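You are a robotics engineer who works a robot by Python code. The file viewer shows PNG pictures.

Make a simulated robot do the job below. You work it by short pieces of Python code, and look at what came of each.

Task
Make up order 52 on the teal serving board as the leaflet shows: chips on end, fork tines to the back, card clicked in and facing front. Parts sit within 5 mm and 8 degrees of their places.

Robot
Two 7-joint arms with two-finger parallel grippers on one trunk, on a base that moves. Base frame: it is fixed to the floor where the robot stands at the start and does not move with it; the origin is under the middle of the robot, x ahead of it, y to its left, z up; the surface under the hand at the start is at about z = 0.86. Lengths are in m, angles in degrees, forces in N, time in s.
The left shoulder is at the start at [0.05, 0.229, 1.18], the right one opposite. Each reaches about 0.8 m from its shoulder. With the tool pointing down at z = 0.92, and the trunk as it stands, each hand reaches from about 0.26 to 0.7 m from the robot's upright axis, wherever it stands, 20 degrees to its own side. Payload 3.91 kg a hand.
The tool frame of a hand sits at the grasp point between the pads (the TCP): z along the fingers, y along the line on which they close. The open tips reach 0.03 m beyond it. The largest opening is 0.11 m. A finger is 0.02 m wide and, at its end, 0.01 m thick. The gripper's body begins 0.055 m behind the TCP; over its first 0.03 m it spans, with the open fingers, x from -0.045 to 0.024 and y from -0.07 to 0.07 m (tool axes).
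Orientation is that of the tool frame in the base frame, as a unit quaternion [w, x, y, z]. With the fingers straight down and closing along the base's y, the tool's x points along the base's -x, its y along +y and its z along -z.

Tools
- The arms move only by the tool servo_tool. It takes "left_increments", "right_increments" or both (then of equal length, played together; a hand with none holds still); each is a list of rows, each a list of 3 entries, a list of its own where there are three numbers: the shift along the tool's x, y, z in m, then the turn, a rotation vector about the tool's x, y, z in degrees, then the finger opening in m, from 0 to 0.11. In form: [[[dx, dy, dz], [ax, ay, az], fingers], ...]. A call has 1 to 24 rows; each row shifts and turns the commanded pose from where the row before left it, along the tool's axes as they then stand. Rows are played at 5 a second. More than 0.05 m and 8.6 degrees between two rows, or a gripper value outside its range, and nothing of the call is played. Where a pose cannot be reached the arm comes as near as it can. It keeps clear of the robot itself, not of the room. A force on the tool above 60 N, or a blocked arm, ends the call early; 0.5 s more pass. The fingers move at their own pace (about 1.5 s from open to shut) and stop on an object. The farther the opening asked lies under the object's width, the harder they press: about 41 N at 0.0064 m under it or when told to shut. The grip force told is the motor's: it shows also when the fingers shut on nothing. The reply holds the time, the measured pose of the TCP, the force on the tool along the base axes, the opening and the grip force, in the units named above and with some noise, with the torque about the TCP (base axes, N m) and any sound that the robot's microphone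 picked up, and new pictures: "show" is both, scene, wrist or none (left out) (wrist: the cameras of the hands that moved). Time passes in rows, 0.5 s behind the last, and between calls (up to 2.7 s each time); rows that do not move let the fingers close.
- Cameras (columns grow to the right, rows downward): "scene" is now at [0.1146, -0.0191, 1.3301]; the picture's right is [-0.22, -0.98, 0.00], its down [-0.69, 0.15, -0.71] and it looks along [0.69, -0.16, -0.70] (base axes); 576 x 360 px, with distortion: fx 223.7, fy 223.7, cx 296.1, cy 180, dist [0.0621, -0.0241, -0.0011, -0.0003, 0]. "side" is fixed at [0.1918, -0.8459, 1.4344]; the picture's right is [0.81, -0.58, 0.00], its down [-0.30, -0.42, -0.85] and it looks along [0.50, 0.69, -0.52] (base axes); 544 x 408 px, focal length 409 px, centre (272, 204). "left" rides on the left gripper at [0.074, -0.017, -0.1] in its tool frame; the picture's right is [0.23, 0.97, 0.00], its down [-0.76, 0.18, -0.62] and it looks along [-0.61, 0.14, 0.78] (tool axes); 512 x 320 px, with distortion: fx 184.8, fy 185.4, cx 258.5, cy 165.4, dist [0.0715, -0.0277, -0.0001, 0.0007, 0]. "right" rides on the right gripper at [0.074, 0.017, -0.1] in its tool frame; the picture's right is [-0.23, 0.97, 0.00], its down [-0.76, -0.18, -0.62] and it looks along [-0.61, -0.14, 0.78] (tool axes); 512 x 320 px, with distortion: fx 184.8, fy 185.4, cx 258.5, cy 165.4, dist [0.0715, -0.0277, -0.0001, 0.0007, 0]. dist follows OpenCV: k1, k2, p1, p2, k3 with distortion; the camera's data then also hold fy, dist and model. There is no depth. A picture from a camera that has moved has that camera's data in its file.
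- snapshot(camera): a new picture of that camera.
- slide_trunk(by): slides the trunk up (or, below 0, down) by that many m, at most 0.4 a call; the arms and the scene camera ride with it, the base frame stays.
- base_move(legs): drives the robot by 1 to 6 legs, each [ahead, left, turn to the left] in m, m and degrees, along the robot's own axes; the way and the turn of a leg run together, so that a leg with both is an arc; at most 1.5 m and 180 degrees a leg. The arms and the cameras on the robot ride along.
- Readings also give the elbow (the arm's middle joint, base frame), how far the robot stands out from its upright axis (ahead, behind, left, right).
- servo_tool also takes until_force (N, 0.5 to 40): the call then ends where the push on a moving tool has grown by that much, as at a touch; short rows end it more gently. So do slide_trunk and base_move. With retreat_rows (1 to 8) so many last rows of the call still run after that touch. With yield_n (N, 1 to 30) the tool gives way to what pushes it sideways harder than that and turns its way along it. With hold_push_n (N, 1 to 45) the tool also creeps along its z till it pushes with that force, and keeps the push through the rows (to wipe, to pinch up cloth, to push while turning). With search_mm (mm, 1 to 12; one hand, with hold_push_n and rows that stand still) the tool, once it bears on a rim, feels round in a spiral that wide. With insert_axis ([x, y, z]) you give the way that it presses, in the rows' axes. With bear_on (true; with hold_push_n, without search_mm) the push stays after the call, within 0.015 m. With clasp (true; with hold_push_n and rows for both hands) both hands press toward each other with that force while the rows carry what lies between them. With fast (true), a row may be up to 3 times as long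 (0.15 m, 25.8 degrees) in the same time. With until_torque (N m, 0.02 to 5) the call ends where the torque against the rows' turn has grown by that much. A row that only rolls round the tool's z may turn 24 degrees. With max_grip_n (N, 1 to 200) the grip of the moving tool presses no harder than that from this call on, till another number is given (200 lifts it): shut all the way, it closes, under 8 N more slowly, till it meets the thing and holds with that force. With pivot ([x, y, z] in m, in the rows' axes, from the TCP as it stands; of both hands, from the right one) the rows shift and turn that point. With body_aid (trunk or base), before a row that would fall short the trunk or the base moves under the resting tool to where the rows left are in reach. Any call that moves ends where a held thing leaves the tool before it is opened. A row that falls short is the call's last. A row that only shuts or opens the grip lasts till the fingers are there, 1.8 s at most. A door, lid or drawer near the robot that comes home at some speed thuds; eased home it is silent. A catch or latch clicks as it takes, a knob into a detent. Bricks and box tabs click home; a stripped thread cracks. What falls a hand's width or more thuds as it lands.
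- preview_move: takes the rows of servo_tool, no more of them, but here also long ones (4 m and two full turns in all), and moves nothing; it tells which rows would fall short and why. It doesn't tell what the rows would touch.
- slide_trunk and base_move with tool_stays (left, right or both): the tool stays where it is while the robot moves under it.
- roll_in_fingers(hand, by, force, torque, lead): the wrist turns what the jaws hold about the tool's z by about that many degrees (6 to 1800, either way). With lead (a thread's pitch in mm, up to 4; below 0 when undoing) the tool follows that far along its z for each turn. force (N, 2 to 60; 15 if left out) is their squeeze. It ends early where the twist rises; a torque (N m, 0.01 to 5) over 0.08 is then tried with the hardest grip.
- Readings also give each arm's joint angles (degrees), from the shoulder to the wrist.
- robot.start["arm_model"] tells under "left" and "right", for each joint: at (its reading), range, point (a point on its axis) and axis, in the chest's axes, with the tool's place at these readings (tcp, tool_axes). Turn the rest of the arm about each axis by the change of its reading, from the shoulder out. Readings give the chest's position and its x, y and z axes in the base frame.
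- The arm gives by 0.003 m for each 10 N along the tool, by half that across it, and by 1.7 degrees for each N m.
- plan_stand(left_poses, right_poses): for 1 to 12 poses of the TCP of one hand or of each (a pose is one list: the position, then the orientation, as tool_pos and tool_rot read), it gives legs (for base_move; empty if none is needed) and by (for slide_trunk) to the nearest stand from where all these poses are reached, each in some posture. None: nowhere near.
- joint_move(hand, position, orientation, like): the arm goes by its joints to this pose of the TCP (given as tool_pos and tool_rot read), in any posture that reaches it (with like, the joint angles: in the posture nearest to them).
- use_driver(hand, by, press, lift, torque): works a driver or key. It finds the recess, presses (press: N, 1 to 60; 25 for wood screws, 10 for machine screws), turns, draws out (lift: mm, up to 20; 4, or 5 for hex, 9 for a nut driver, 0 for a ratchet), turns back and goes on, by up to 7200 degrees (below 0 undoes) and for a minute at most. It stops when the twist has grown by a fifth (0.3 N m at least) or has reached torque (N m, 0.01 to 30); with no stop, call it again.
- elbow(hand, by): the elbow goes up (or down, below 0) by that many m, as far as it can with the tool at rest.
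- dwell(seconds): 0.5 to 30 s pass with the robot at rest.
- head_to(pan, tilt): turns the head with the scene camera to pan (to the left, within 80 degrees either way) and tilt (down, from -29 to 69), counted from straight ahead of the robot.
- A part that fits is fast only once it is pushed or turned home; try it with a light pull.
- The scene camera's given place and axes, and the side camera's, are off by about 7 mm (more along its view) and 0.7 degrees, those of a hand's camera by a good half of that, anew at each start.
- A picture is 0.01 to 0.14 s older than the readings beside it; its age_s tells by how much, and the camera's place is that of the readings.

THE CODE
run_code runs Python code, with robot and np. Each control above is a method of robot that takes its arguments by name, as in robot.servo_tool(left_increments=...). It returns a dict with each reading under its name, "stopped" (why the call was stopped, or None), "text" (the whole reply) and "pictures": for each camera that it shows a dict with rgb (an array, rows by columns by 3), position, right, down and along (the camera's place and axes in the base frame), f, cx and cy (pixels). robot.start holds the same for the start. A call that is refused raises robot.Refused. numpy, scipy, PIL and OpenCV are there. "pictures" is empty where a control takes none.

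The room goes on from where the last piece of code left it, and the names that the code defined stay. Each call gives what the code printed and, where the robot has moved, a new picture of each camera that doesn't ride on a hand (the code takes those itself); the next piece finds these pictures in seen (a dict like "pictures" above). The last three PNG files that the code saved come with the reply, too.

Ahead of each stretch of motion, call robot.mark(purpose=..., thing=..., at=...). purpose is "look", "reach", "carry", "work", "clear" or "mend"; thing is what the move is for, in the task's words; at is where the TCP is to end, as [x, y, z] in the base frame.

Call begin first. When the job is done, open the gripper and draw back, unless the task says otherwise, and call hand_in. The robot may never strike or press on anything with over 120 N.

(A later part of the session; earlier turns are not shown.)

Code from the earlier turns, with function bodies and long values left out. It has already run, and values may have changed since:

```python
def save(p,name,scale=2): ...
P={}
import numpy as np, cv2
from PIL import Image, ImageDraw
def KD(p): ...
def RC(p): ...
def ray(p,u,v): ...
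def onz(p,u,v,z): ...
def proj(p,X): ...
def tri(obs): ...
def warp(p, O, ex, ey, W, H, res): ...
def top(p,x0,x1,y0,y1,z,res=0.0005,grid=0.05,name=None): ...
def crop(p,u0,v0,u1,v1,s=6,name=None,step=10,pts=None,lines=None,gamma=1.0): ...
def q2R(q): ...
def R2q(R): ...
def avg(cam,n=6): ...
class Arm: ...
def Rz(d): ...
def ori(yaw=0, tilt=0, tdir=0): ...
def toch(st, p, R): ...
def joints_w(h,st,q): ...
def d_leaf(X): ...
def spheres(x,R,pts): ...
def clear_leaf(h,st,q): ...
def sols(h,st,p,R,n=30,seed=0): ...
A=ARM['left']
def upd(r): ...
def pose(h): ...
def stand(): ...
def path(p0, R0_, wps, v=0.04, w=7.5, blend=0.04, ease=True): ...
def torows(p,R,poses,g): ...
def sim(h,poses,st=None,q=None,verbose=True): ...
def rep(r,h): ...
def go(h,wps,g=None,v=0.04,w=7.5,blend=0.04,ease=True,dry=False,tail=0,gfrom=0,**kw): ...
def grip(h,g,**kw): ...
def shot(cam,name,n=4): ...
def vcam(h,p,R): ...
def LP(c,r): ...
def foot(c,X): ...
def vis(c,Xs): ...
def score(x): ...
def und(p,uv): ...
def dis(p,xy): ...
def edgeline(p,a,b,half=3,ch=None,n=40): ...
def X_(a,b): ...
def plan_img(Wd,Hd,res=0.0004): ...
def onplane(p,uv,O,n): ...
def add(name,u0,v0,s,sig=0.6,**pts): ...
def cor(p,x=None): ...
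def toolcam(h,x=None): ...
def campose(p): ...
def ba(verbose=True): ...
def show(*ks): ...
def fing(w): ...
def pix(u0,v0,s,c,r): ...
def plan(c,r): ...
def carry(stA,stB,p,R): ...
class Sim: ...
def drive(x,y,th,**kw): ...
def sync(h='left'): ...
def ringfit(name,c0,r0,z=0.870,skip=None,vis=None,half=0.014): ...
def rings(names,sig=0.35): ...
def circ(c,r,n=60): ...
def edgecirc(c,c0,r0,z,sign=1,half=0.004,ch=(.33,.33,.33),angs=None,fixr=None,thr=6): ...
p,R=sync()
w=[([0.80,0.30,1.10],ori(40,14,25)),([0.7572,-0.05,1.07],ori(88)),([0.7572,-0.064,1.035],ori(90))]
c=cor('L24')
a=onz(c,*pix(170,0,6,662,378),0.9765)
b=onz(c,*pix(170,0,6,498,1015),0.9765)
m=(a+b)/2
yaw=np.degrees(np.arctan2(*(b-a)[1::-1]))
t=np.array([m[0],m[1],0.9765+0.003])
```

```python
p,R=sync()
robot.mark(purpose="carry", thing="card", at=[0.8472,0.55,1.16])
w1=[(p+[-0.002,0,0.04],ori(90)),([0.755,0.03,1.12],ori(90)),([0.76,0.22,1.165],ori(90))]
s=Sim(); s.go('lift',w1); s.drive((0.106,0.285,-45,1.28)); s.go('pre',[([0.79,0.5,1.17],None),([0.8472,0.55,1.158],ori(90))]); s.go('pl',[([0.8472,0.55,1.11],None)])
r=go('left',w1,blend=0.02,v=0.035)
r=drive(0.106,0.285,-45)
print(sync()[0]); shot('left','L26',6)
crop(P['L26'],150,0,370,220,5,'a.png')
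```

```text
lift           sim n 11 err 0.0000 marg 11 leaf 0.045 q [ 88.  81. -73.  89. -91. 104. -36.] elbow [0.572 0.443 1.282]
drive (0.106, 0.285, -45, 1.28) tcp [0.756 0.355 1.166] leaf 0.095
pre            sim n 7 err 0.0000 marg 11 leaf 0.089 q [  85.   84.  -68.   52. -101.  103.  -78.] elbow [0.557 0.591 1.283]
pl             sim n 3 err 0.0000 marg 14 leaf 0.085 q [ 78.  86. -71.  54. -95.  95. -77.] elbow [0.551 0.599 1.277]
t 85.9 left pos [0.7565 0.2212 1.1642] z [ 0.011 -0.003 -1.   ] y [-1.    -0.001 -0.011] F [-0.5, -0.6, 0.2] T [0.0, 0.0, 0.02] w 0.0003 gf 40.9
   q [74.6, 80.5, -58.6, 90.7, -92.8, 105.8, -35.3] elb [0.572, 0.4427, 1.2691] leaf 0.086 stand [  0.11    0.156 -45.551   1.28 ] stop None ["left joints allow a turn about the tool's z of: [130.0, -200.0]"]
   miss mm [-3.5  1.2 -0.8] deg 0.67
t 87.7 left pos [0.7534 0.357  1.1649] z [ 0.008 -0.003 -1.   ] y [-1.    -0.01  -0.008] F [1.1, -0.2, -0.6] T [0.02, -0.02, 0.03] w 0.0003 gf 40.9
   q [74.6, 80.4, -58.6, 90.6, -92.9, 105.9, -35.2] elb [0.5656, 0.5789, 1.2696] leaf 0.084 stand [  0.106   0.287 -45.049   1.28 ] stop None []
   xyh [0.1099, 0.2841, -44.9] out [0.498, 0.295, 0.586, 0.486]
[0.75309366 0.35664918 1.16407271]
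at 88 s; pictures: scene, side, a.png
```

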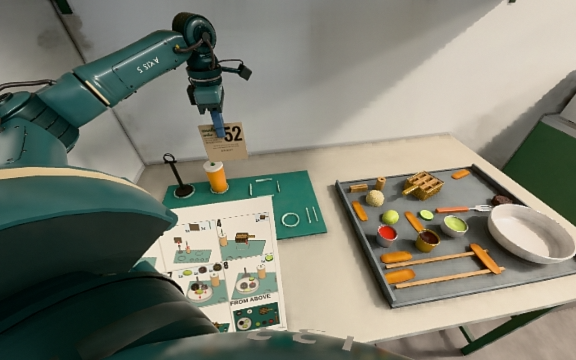

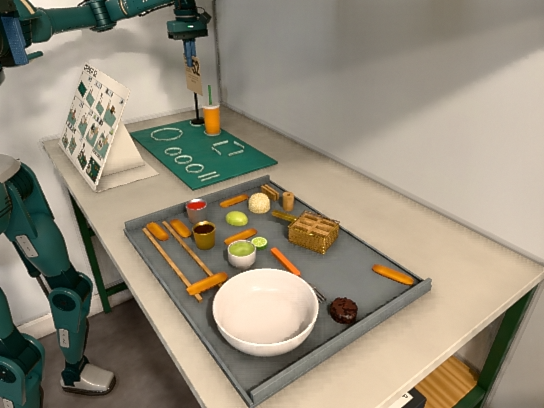

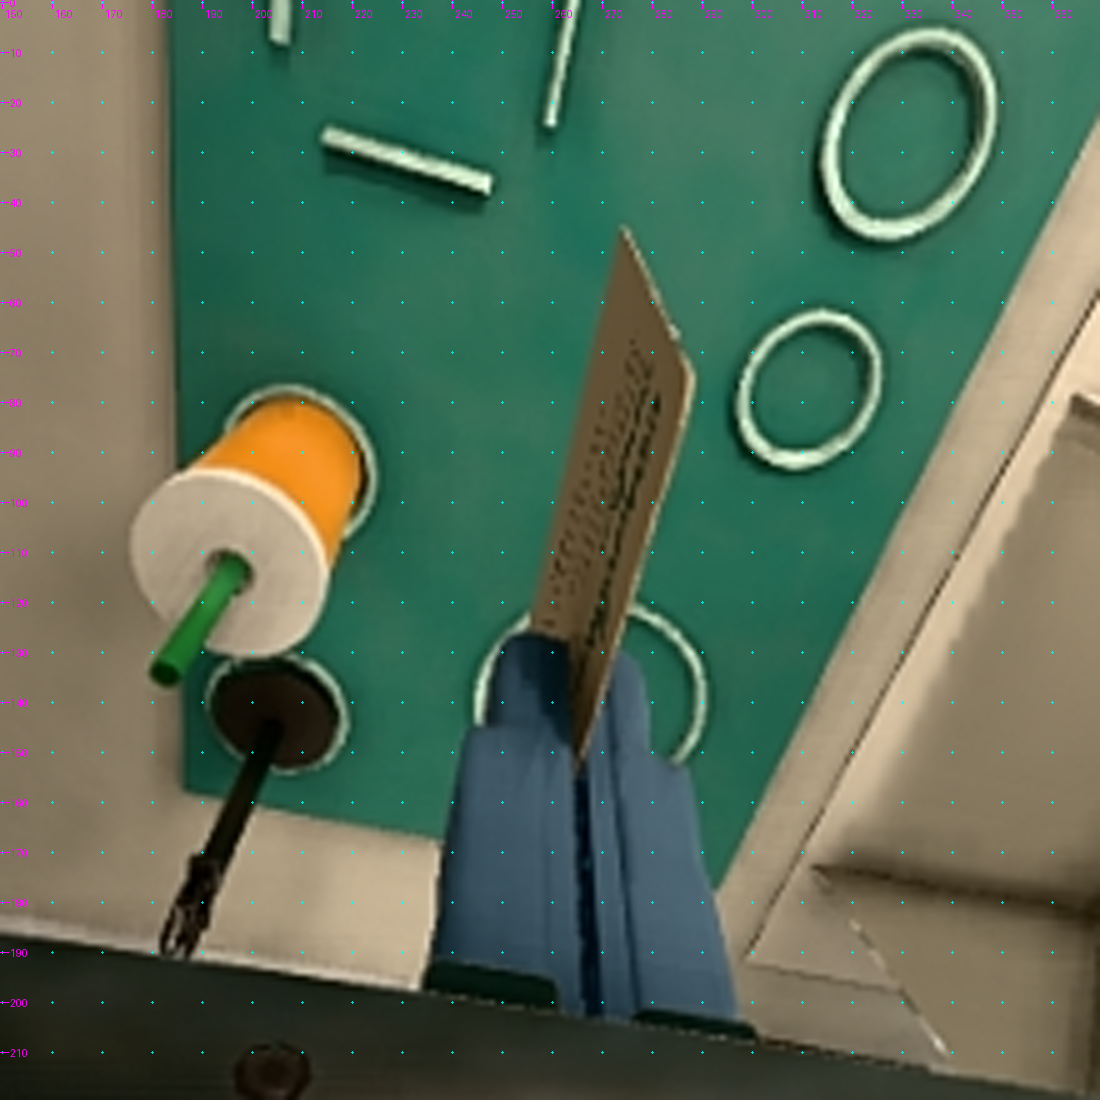

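```python
tc=toolcam('left')
tr=onz(tc,*pix(150,0,5,693,372),0.002); br=onz(tc,*pix(150,0,5,623,227),0.112); print(tr,br)
c=cor('L26'); print('bar',onz(c,*pix(150,0,5,206,858),1.002))
c=cor('L12'); a=[onz(c,*pix(200,30,6,*u),1.002) for u in ((360,375),(413,388),(305,568))]; print('L12 bar',np.round(a,4),((a[1]+a[2])/2).round(4),campose('L12')[0])
sync()
t=np.array([0.8472,0.5495,1.158])
w=[([0.775,0.48,1.172],ori(90)),(t,ori(90))]
r=go('left',w,v=0.035)
print(sync()[0]); shot('left','L27',8); shot('scene','S11',8); shot('side','side9',8)
crop(P['L27'],225,30,305,140,11,'a.png',gamma=0.6)
crop(P['S11'],125,90,215,200,10,'b.png')
crop(P['side9'],170,30,230,130,10,'c.png')
```

```text
[0.05510865 0.00023521 0.002     ] [0.0544586  0.00025046 0.112     ]
bar [0.84445232 0.52999748 1.002     ]
L12 bar [[0.8509 0.5308 1.002 ]
 [0.8421 0.5309 1.002 ]
 [0.8529 0.5654 1.002 ]] [0.8475 0.5481 1.002 ] [0.84565986 0.54887775 1.08666664]
t 89.8 left pos [0.847  0.5485 1.1581] z [ 0.    -0.003 -1.   ] y [-1.    -0.003  0.   ] F [0.2, 0.7, 0.2] T [0.01, -0.04, 0.03] w 0.0003 gf 40.9
   q [74.1, 83.5, -54.3, 53.3, -103.6, 104.7, -77.4] elb [0.5564, 0.5966, 1.2745] leaf 0.086 stand [  0.106   0.287 -45.049   1.28 ] stop None ["left joints allow a turn about the tool's z of: [90.0, -250.0]"]
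   miss mm [-0.2 -1.   0.1] deg 0.23
[0.84607436 0.5480612  1.15749273]
at 90 s; pictures: scene, side, a.png, b.png, c.png
```

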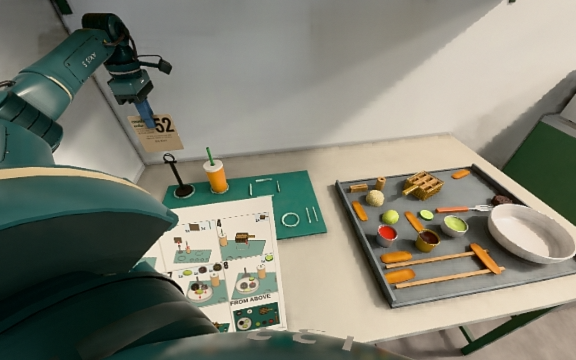

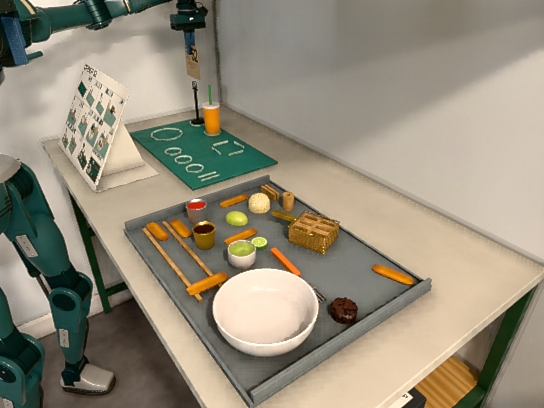

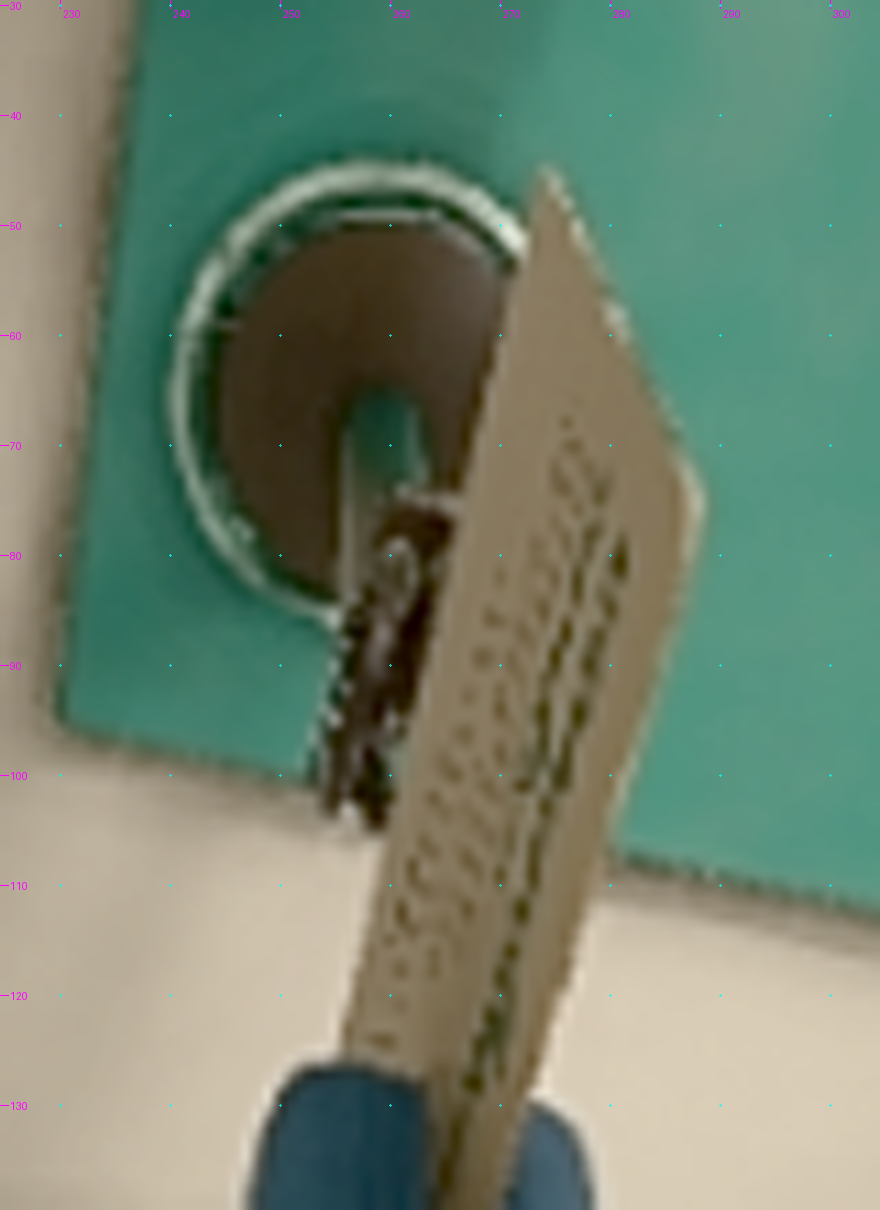

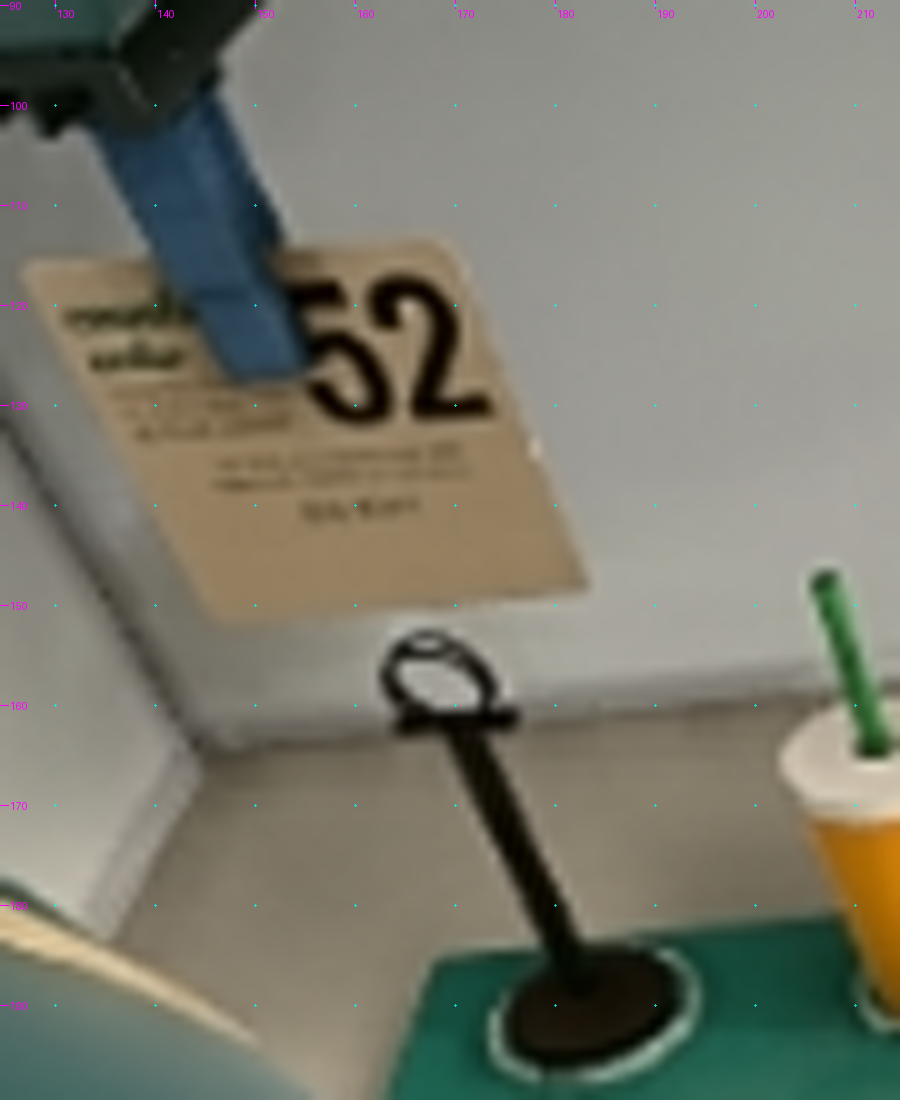

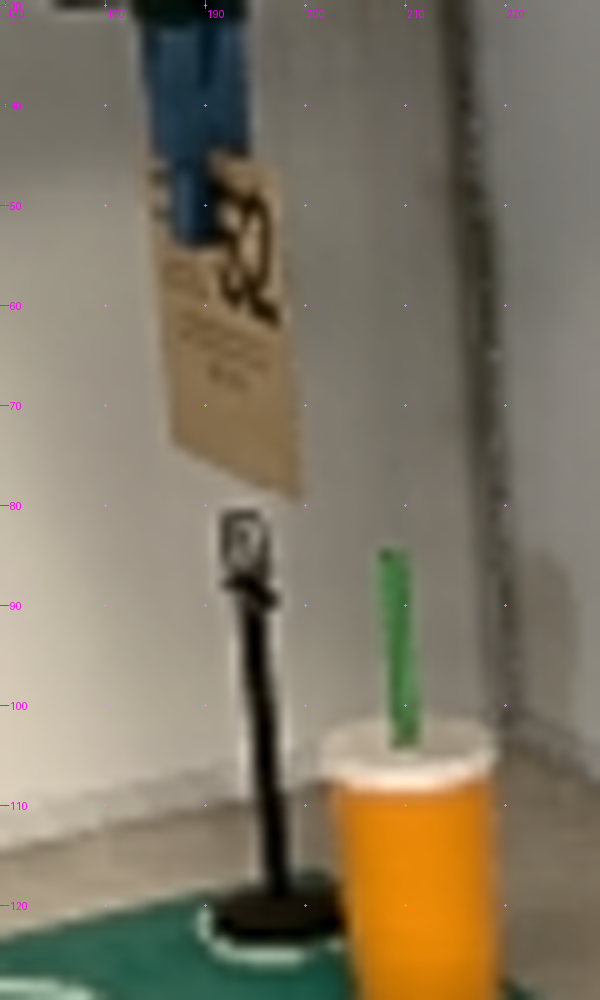

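```python
c=cor('L27'); p,R=campose('L27'); print(p)
print('ring',edgecirc(c,(0.8472,0.5475),0.034,0.874,-1,ch=(.7,0,.3),angs=np.arange(-125,70,4)))
print('foot',edgecirc(c,(0.8472,0.5475),0.0283,0.880,1,half=0.003,ch=(-.5,1,0),angs=np.arange(-125,70,4),thr=2))
print('card edge',[onz(c,*pix(225,30,11,*u),p[2]-0.112).round(4) for u in ((540,178),(458,500),(386,840),(338,1062))])
print('bar back edge',[onz(c,*pix(225,30,11,*u),1.002).round(4) for u in ((398,490),(308,770))])
S=cor('S11'); xc=0.847
def onx(c,u,v,x):
    o,d=ray(c,u,v); return o+d*(x-o[0])/d[0]
q=[onx(S,*pix(125,90,10,*u),xc) for u in ((20,263),(447,238),(218,627),(592,590),(394,724),(521,716),(428,632),(572,985))]; print(np.round(q,4)); print('card mid',(q[2]+q[3])/2,'bar mid',(q[4]+q[5])/2)
def standmodel(x,y):
    L=[[[x+.005,y-.018,1.002],[x+.005,y+.018,1.002],[x-.005,y+.018,1.002],[x-.005,y-.018,1.002],[x+.005,y-.018,1.002]]]
    a=np.linspace(0,2*np.pi,40)
    for s in (-1,1):
        z=1.0165+0.0135*np.sin(a); L.append(np.c_[x+s*(0.002+0.002*np.clip((z-1.015)/0.015,0,1)),y+0.0135*np.cos(a),z])
    return L
crop(P['L27'],240,55,285,115,18,'a.png',gamma=0.5,lines=[proj(c,l) for l in standmodel(0.8472,0.5475)])
crop(P['L12'],240,85,280,140,18,'b.png',gamma=0.5,lines=[proj(cor('L12'),l) for l in standmodel(0.8472,0.5481)])
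```

```text
[0.84607436 0.5480612  1.15749273]
ring (array([0.8481, 0.5482]), np.float64(0.0344), 48, 0.2)
foot (array([0.8491, 0.5476]), np.float64(0.0271), 26, 0.2)
card edge [array([0.8462, 0.4943, 1.0455]), array([0.8468, 0.5199, 1.0455]), array([0.8461, 0.5528, 1.0455]), array([0.8456, 0.5787, 1.0455])]
bar back edge [array([0.8499, 0.53  , 1.002 ]), array([0.8536, 0.5628, 1.002 ])]
[[0.847  0.5976 1.1579]
 [0.847  0.4931 1.1576]
 [0.847  0.5983 1.0428]
 [0.847  0.4933 1.0445]
 [0.847  0.5649 1.0025]
 [0.847  0.5284 1.001 ]
 [0.847  0.5433 1.0347]
 [0.847  0.5505 0.8872]]
card mid [0.847      0.54580472 1.04361012] bar mid [0.847      0.54668221 1.0017524 ]
at 90 s; pictures: a.png, b.png
```

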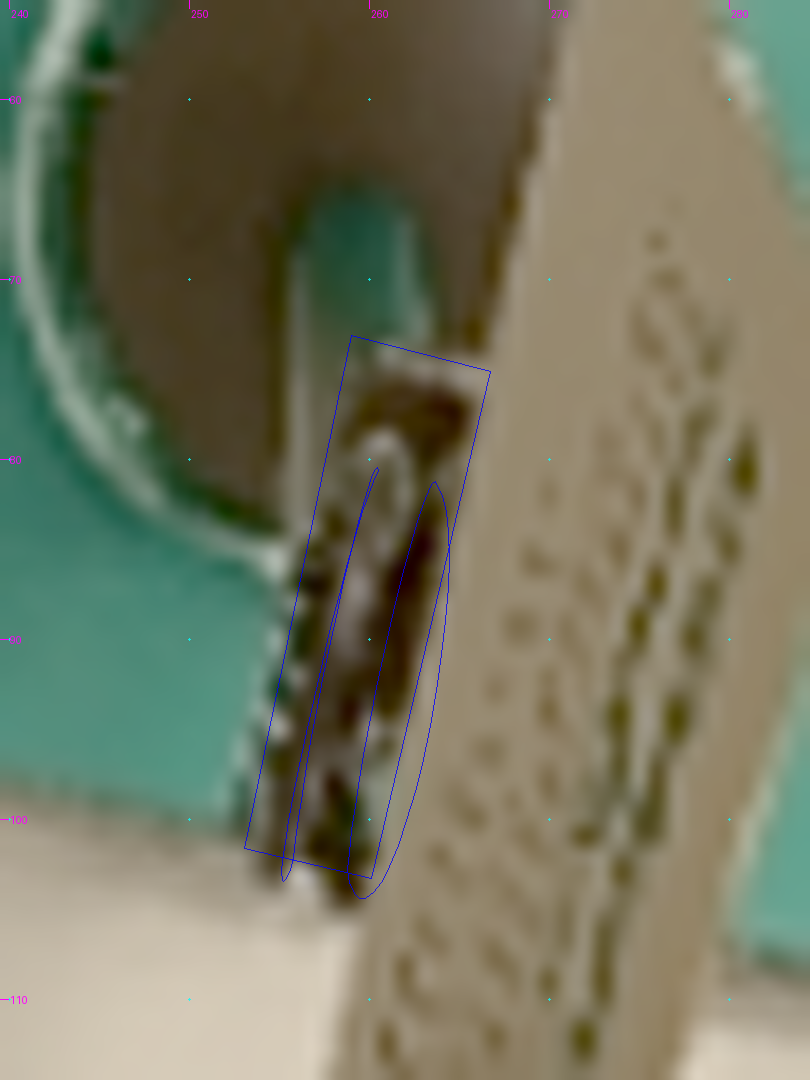

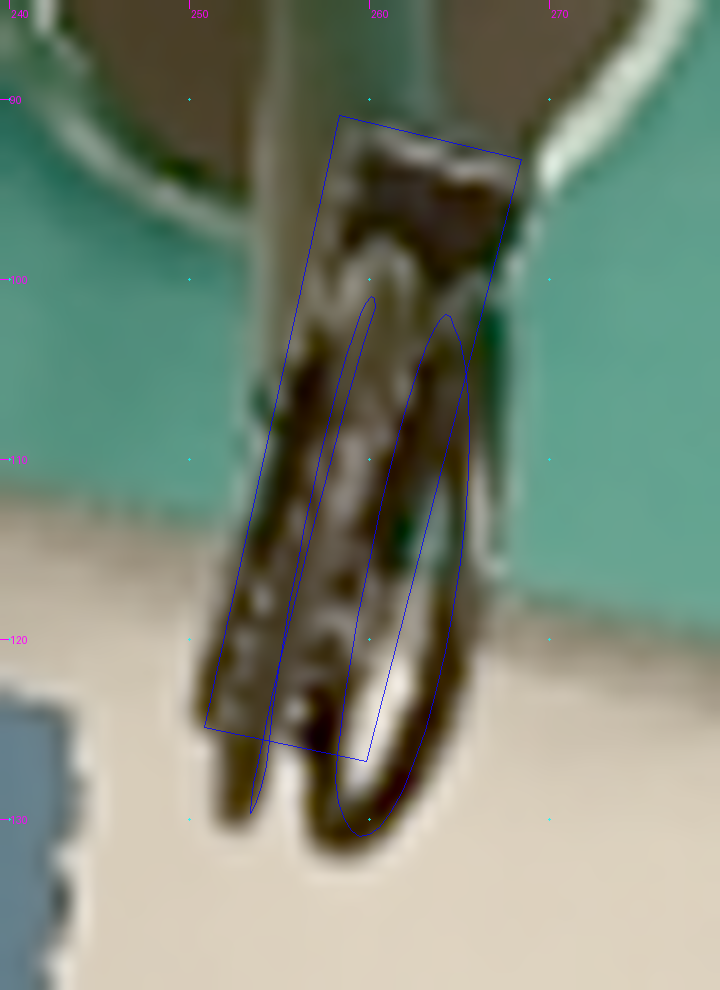

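```python
p,R=sync()
t=p+[0.0014,0.0012,0]; Rn=Rz(-1.2)@R
robot.mark(purpose="work", thing="card into the clip", at=[t[0],t[1],1.115])
r=go('left',[(t+[0,0,-0.006],Rn),(np.r_[t[:2],1.110],Rn)],v=0.004,until_force=10,blend=0.002)
print(r['text'])
print(sync()[0]); shot('left','L28',6); shot('scene','S12',8)
crop(P['L28'],225,30,305,140,8,'a.png',gamma=0.6)
crop(P['S12'],125,90,215,200,10,'b.png')
```

```text
t 93.2 left pos [0.8478 0.5494 1.1176] z [-0.001  0.001 -1.   ] y [-1.     0.02   0.001] F [-0.7, 0.1, 3.3] T [-0.01, 0.08, -0.01] w 0.0003 gf 41.2
   q [67.6, 84.3, -56.8, 53.2, -98.3, 97.6, -78.3] elb [0.553, 0.5959, 1.2722] leaf 0.079 stand [  0.106   0.288 -45.049   1.278] stop stopped in row 14 (left hand): the force on the tool changed by as much as was asked; the commanded pose now lies on the row's line, as far along as the tool got ["left joints allow a turn about the tool's z of: [90.0, -250.0]", 'heard: snap', "stopped in row 14 (left hand): the force on the tool changed by as much as was asked; the commanded pose now lies on the row's line, as far along as the tool got"]
   miss mm [0.3 0.1 7.6] deg 0.12
time_s: 93.2
left_tool_pos: [0.8478, 0.5494, 1.1176]
left_tool_rot: [0.0, -0.7, 0.714, 0.001]
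left_wrist_force: [-0.7, 0.1, 3.3]
left_ft_torque: [-0.01, 0.08, -0.01]
left_width: 0.0003
left_gripper_force: 41.2
left_joint angles: [67.6, 84.3, -56.8, 53.2, -98.3, 97.6, -78.3]
left_elbow: [0.553, 0.5959, 1.2722]
right_tool_pos: [0.2236, -0.045, 1.2993]
right_tool_rot: [0.0, 0.383, 0.924, 0.0]
right_wrist_force: [-0.2, 0.8, 0.2]
right_ft_torque: [0.02, -0.01, 0.04]
right_width: 0.11
right_gripper_force: 0.0
right_joint angles: [106.7, 40.9, -65.2, 117.7, 120.1, -113.9, 86.2]
right_elbow: [0.0086, -0.2071, 1.358]
left joints allow a turn about the tool's z of: [90.0, -250.0]
trunk travel left (down, up): [-0.499, 0.004]
robot x, y, heading: [0.1099, 0.2845, -44.9]
stands out: [0.428, 0.295, 0.767, 0.487]
chest position: [0.106, 0.288, 1.278]
chest axes: [[0.7065, -0.7077, 0.0003], [0.7077, 0.7065, 0.0006], [-0.0006, -0.0002, 1.0]]
head pan, tilt: [34.9, 42.1]
heard: snap
stopped in row 14 (left hand): the force on the tool changed by as much as was asked; the commanded pose now lies on the row's line, as far along as the tool got
[0.84843517 0.54915915 1.11653857]
at 93 s; pictures: scene, side, a.png, b.png
```

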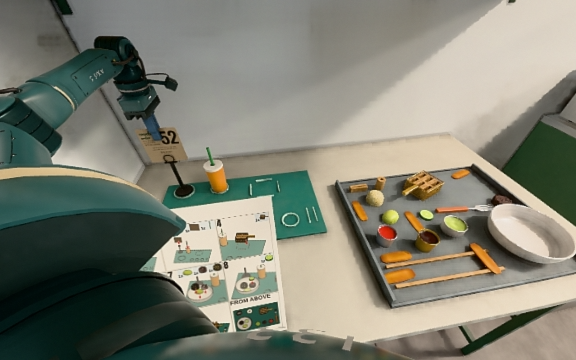

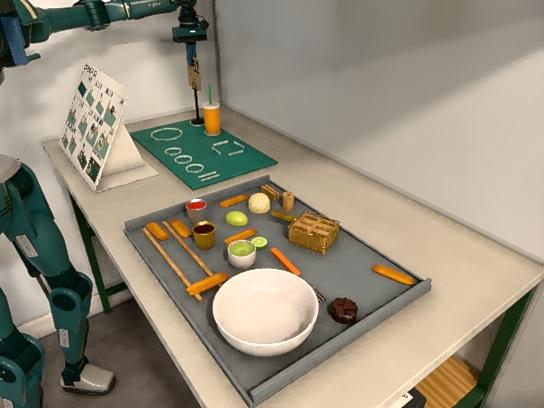

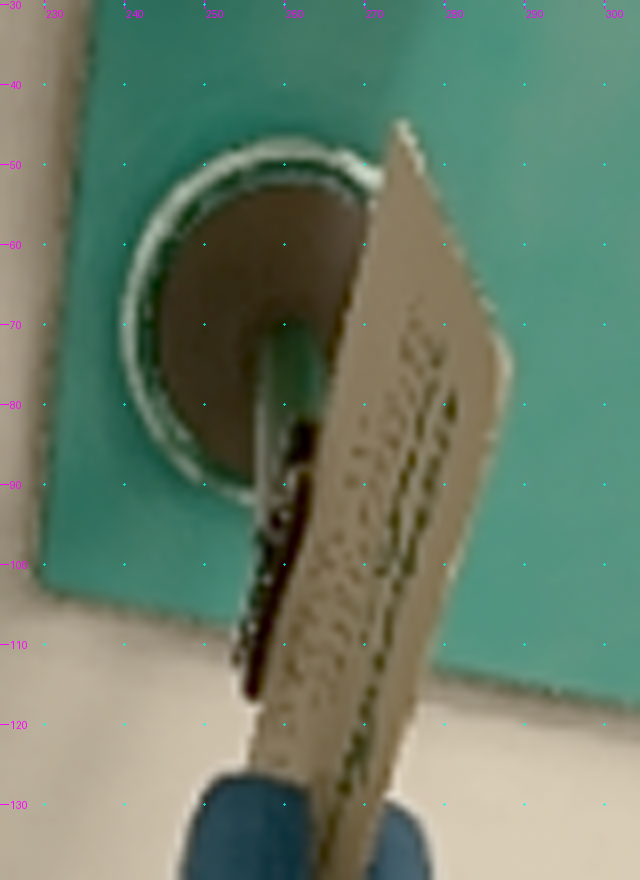

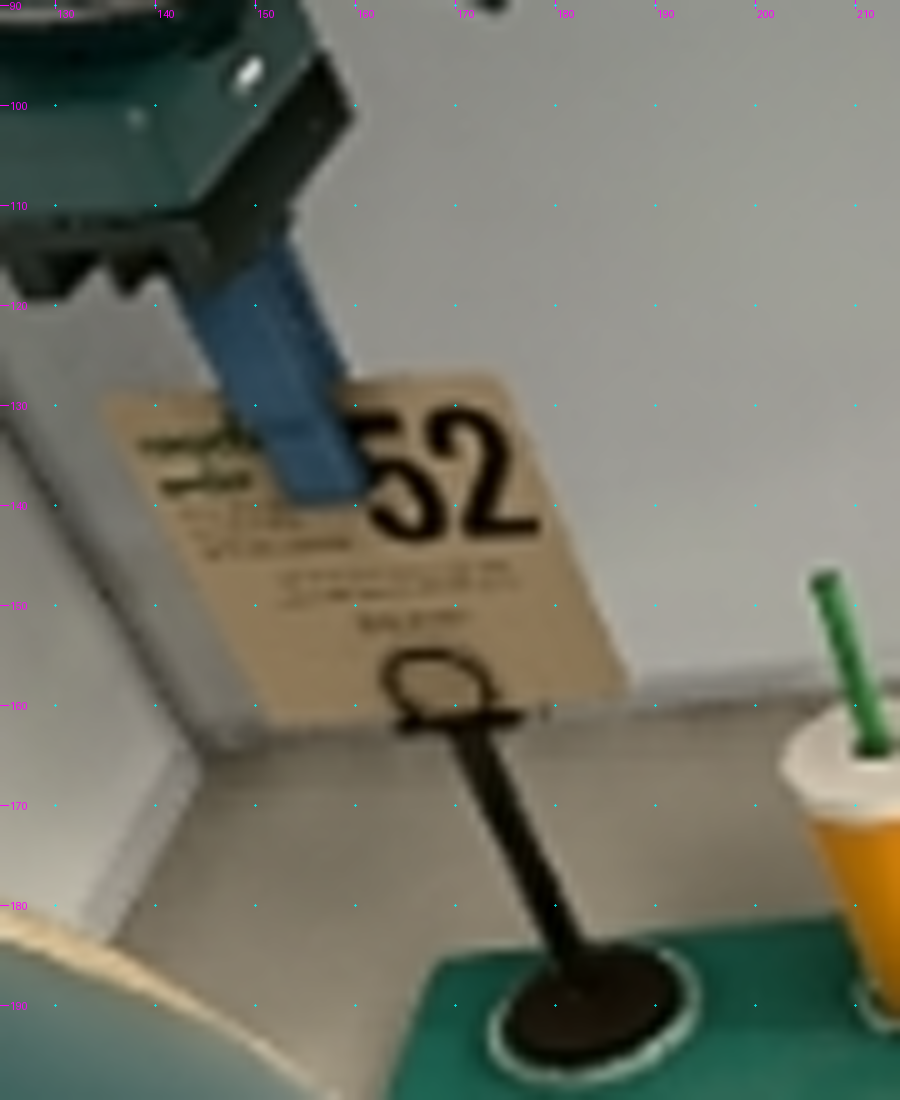

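```python
robot.mark(purpose="work", thing="card, light pull", at=[0.848,0.549,1.12])
r=upd(robot.servo_tool(left_increments=[[[0,0,-0.0015],[0,0,0],0],[[0,0,-0.0015],[0,0,0],0]]+[[[0,0,0],[0,0,0],0]]*5)); rep(r,'left'); print(r.get('left_mean force'))
shot('left','L29',6)
crop(P['L29'],225,30,305,140,8,'a.png',gamma=0.6)
r=upd(robot.servo_tool(left_increments=[[[0,0,0.0015],[0,0,0],0]]*3,until_force=5)); rep(r,'left')
```

```text
t 94.6 left pos [0.8495 0.5487 1.1188] z [ 0.001  0.001 -1.   ] y [-1.     0.02  -0.001] F [-0.3, 0.7, -3.0] T [0.01, -0.02, 0.01] w 0.0003 gf 41.2
   q [67.8, 84.2, -56.7, 53.3, -98.5, 97.6, -78.2] elb [0.553, 0.5949, 1.2731] leaf 0.079 stand [  0.107   0.288 -45.049   1.278] stop None ["left joints allow a turn about the tool's z of: [90.0, -250.0]"]
[0.01, -0.03, -2.38]
t 95.4 left pos [0.8489 0.5499 1.1175] z [ 0.003 -0.    -1.   ] y [-1.     0.018 -0.003] F [0.5, -0.1, 4.2] T [-0.02, 0.02, -0.02] w 0.0003 gf 40.9
   q [67.4, 84.7, -56.8, 53.8, -98.0, 97.1, -78.0] elb [0.5526, 0.5988, 1.271] leaf 0.080 stand [  0.106   0.288 -45.049   1.279] stop None ["left joints allow a turn about the tool's z of: [90.0, -250.0]"]
at 95 s; pictures: scene, side, a.png
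```

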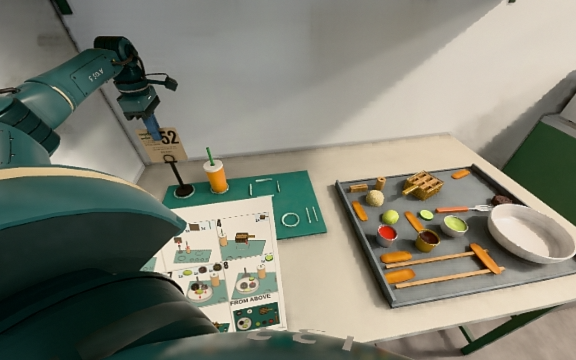

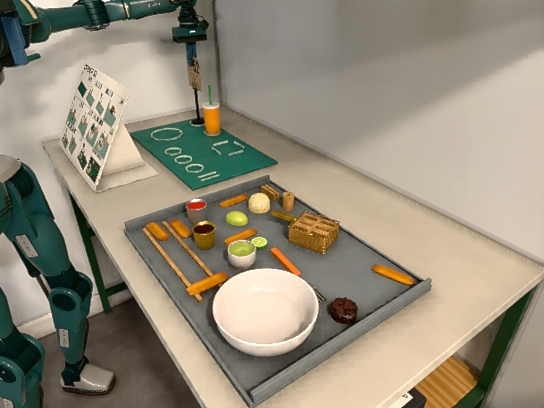

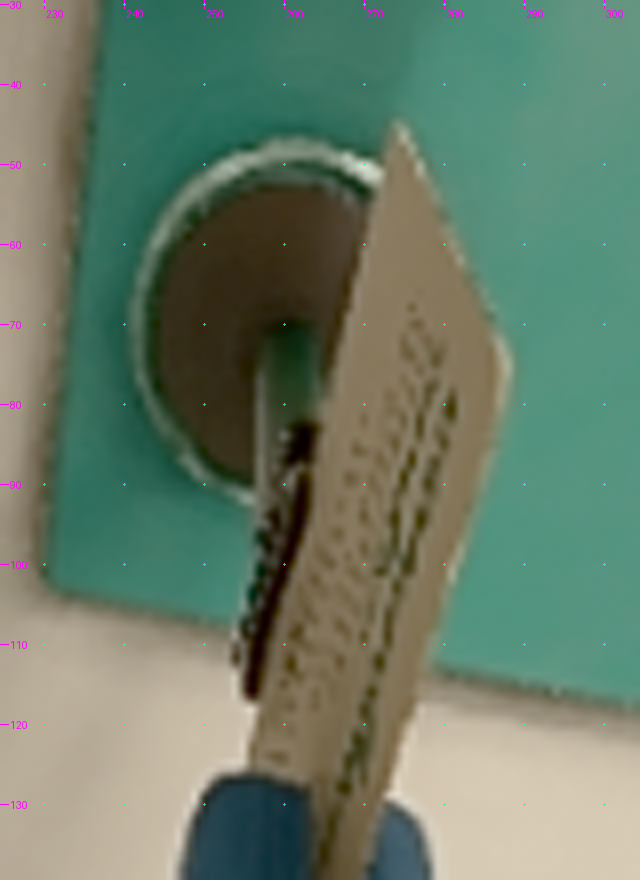

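```python
p,R=sync()
robot.mark(purpose="clear", thing="card", at=(p+[0,0,0.05]).tolist())
r=grip('left',0.025)
r=go('left',[(p+[0,0,0.048],None)],v=0.03)
shot('left','L30',6); shot('scene','S13',6)
c=cor('L30'); print('ring',edgecirc(c,(0.8472,0.5475),0.034,0.874,-1,ch=(.7,0,.3),angs=np.arange(-125,70,4)))
ims=[top(cor(n),0.65,0.80,-0.36,-0.17,0.908,res=0.00025,grid=0.01) for n in ('L5','L20','L4','R3')]
W,H=ims[0].size; M=Image.new('RGB',(2*W,2*H))
for i,im in enumerate(ims): M.paste(im,((i%2)*W,(i//2)*H))
M.save('a.png')
crop(P['L30'],225,30,305,140,7,'b.png',gamma=0.6)
```

```text
t 96.6 left pos [0.8491 0.5499 1.1175] z [ 0.001 -0.001 -1.   ] y [-1.     0.018 -0.001] F [-0.1, -0.8, 0.4] T [0.05, 0.02, 0.02] w 0.0252 gf 0.2
   q [67.5, 84.5, -56.7, 53.6, -98.2, 97.4, -78.1] elb [0.554, 0.599, 1.2759] leaf 0.080 stand [  0.107   0.288 -45.049   1.279] stop None ["left joints allow a turn about the tool's z of: [90.0, -250.0]"]
t 97.7 left pos [0.8494 0.5516 1.1626] z [ 0.001 -0.001 -1.   ] y [-1.     0.018 -0.001] F [-0.2, -0.3, -0.6] T [0.02, 0.02, 0.02] w 0.0252 gf 0.1
   q [74.9, 82.4, -52.8, 51.3, -105.9, 105.8, -80.0] elb [0.5601, 0.5881, 1.274] leaf 0.087 stand [  0.107   0.288 -45.049   1.279] stop None ["left joints allow a turn about the tool's z of: [90.0, -250.0]"]
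   miss mm [ 1.3  1.4 -2.7] deg 0.00
ring (array([0.8476, 0.5483]), np.float64(0.0344), 38, 0.2)
at 98 s; pictures: scene, side, a.png, b.png
```

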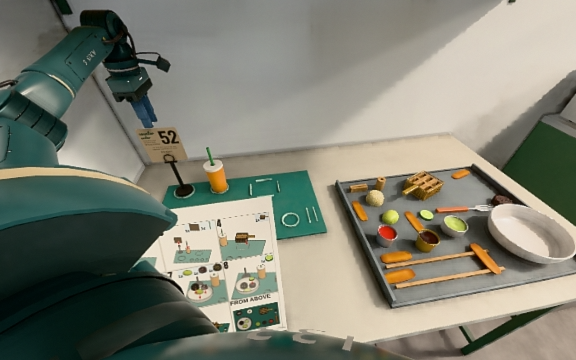

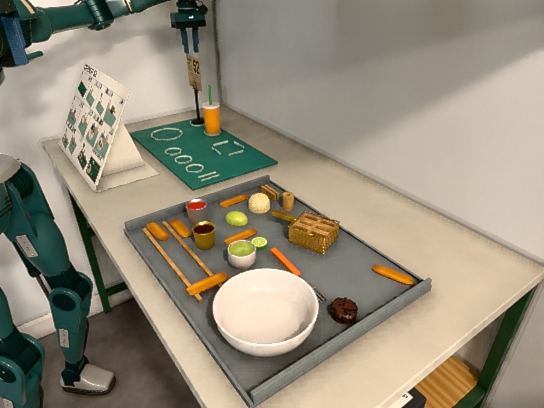

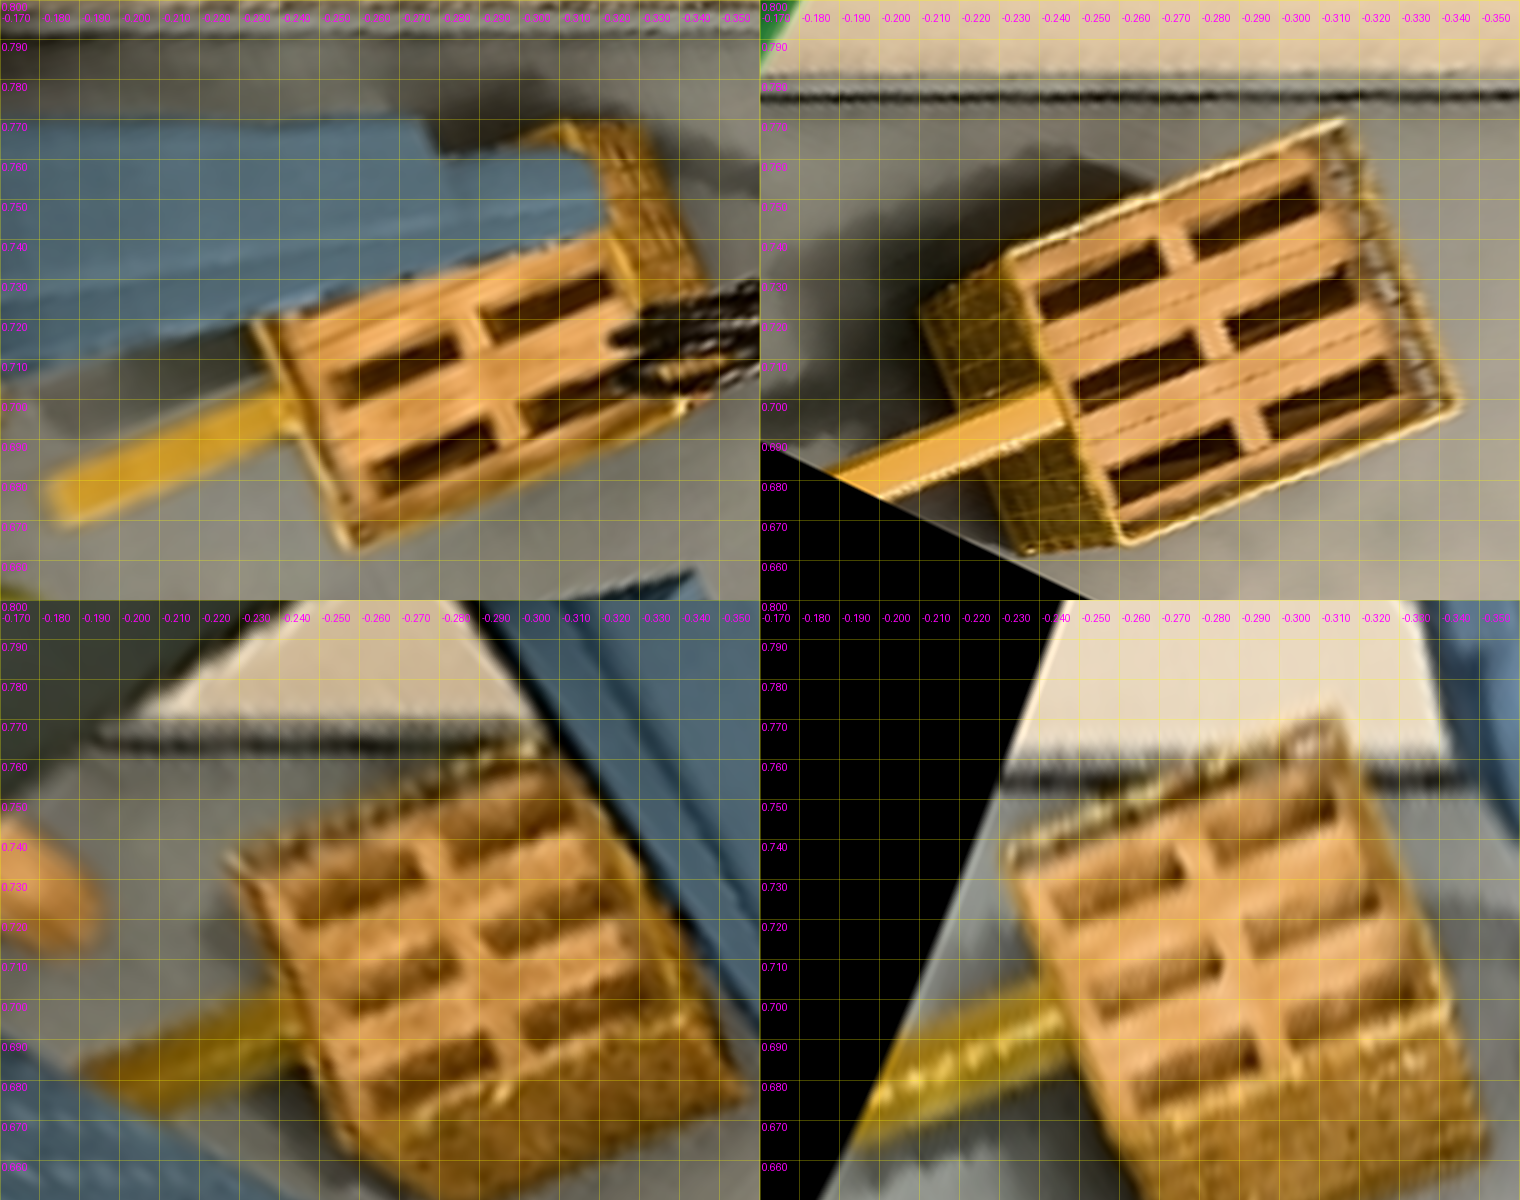

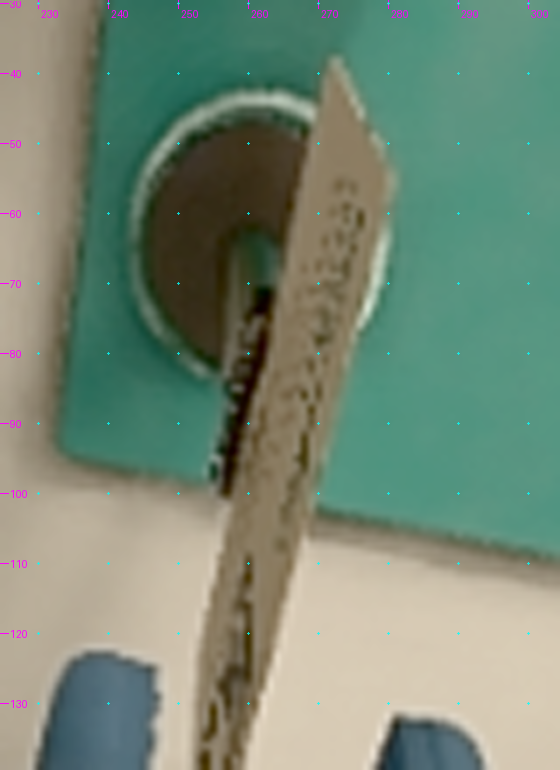

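```python
D=[ # q start, waypoints (world), stand, q end
([83.5,37.3,-75.4,101.0,-93.1,101.5,-37.4],[],(0.098,-0.219,-44.9,1.278),[81.0,43.0,-74.4,66.9,-99.7,96.0,-8.5]),
([73.5,41.7,-76.4,64.4,-102.1,86.9,-13.0],[([0.737,-0.39,1.078],None)],(0.098,-0.219,-44.9,1.278),[75.9,73.2,-69.8,104.7,-92.0,97.1,-9.4]),
([76.0,73.2,-69.8,104.7,-92.0,97.2,-9.4],[([0.80,0.47,1.08],ori(90))],(0.092,0.282,-44.7,1.279),[66.5,80.6,-68.3,46.2,-91.5,86.2,-80.4]),
([71.1,81.4,-65.5,47.3,-96.2,92.7,-80.0],[([0.76,0.35,1.09],None)],(0.092,0.282,-44.7,1.279),[78.1,33.5,-70.3,66.3,-104.1,97.7,-15.1]),
([67.5,71.6,-65.6,103.8,-95.8,94.5,-13.0],[([0.80,0.33,1.06],ori(90))],(0.11,0.156,-45.55,1.28),[54.4,86.2,-67.2,54.7,-84.3,78.3,-77.1]),
([54.4,86.0,-65.5,53.6,-85.5,79.6,-77.7],[([0.80,0.33,1.08],ori(75))],(0.11,0.156,-45.55,1.28),[77.3,32.2,-68.7,67.0,-117.4,82.4,-142.7]),
([73.3,29.8,-70.9,60.9,-119.4,75.3,-145.0],[([0.746,-0.14,1.108],None),([0.77,-0.12,1.17],ori(-35,20,-35)),([0.82,0.3,1.18],ori(10,20,10))],(0.11,0.156,-45.55,1.28),[71.5,100.3,-64.5,81.7,-103.7,85.8,-127.4]),
([65.5,101.3,-73.1,85.8,-102.1,72.8,-120.6],[([0.80,0.30,1.10],ori(40,14,25)),([0.7572,-0.05,1.07],ori(88))],(0.11,0.156,-45.55,1.28),[75.9,30.6,-67.9,49.0,-108.4,92.8,-29.1]),
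([70.4,30.3,-69.2,48.3,-109.3,86.7,-28.8],[([0.75,-0.06,1.018],None),([0.755,0.03,1.12],ori(90))],(0.11,0.156,-45.55,1.28),[74.6,80.5,-58.6,90.7,-92.8,105.8,-35.3]),
([93.8,39.7,-72.8,100.4,-83.3,108.7,-117.7],[],(0,0,0,1.28),[65.8,54.8,-100.3,131.8,-147.6,73.7,-122.6]),
([65.8,54.8,-100.3,131.8,-147.6,73.7,-122.6],[([0.39,0.14,1.05],ori(10,12))],(0,0,0,1.28),[83.5,37.3,-75.4,101.0,-93.1,101.5,-37.4]),
]
for q0,wps,st,q1 in D:
    x0,R0w,_=joints_w('left',st,np.radians(q0)); x1,R1w,_=joints_w('left',st,np.radians(q1))
    ps=path(x0,R0w,wps+[(x1,R1w)],v=0.02,w=4); q=np.radians(q0)
    for p,R in ps: q,e=A.ik(*toch(st,p,R),q)
    print((np.degrees(q)-q1).round(1))
```

```text
[ 0.3  0.1 -0.5  0.   0.3 -0.2  0. ]
[ 0.8  0.1 -1.   0.   0.2 -0.3  0. ]
[ 3.5  0.2 -4.9  0.   1.4 -0.6  0. ]
[ 0.   0.  -0.1  0.   0.  -0.   0. ]
[ 3.6  0.1 -4.1  0.1  0.5 -0.3  0. ]
[ 0.3  0.1 -0.5  0.   0.4 -0.2  0.1]
[ 1.7 -0.1 -1.3  0.  -0.4  0.3 -0.1]
[-0.3 -0.1  0.8  0.1 -0.6  0.3 -0.1]
[ 0.1  0.  -0.1  0.   0.  -0.   0. ]
[-2.7  0.2  2.9 -0.  -0.3  0.9 -1.4]
[-4.  -1.   5.3 -0.  -2.8  3.5 -0.3]
at 98 s; pictures: none, as the robot has not moved
```

```python
src=open('/workdir/m.py').read().replace("q,e=A.ik(*toch(st,p,R),q,mid=0.02)","q,e=A.ik(*toch(st,p,R),q)")
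open('/workdir/m.py','w').write(src); exec(src.split('GR={')[1].split('\n',1)[1])
names=('left','R1','right','S10','L4','side2')
ims=[top(cor(n),0.39,0.53,-0.13,0.02,0.871,res=0.0003,grid=0.01) for n in names]
W,H=ims[0].size; M=Image.new('RGB',(3*W,2*H))
for i,im in enumerate(ims): M.paste(im,((i%3)*W,(i//3)*H))
M.save('a.png')
crop(P['L2'],40,110,200,200,9,'b.png',gamma=0.8)
crop(P['left'],60,0,180,90,12,'c.png',gamma=0.8)
```

```text
at 98 s; pictures: a.png, b.png, c.png
```

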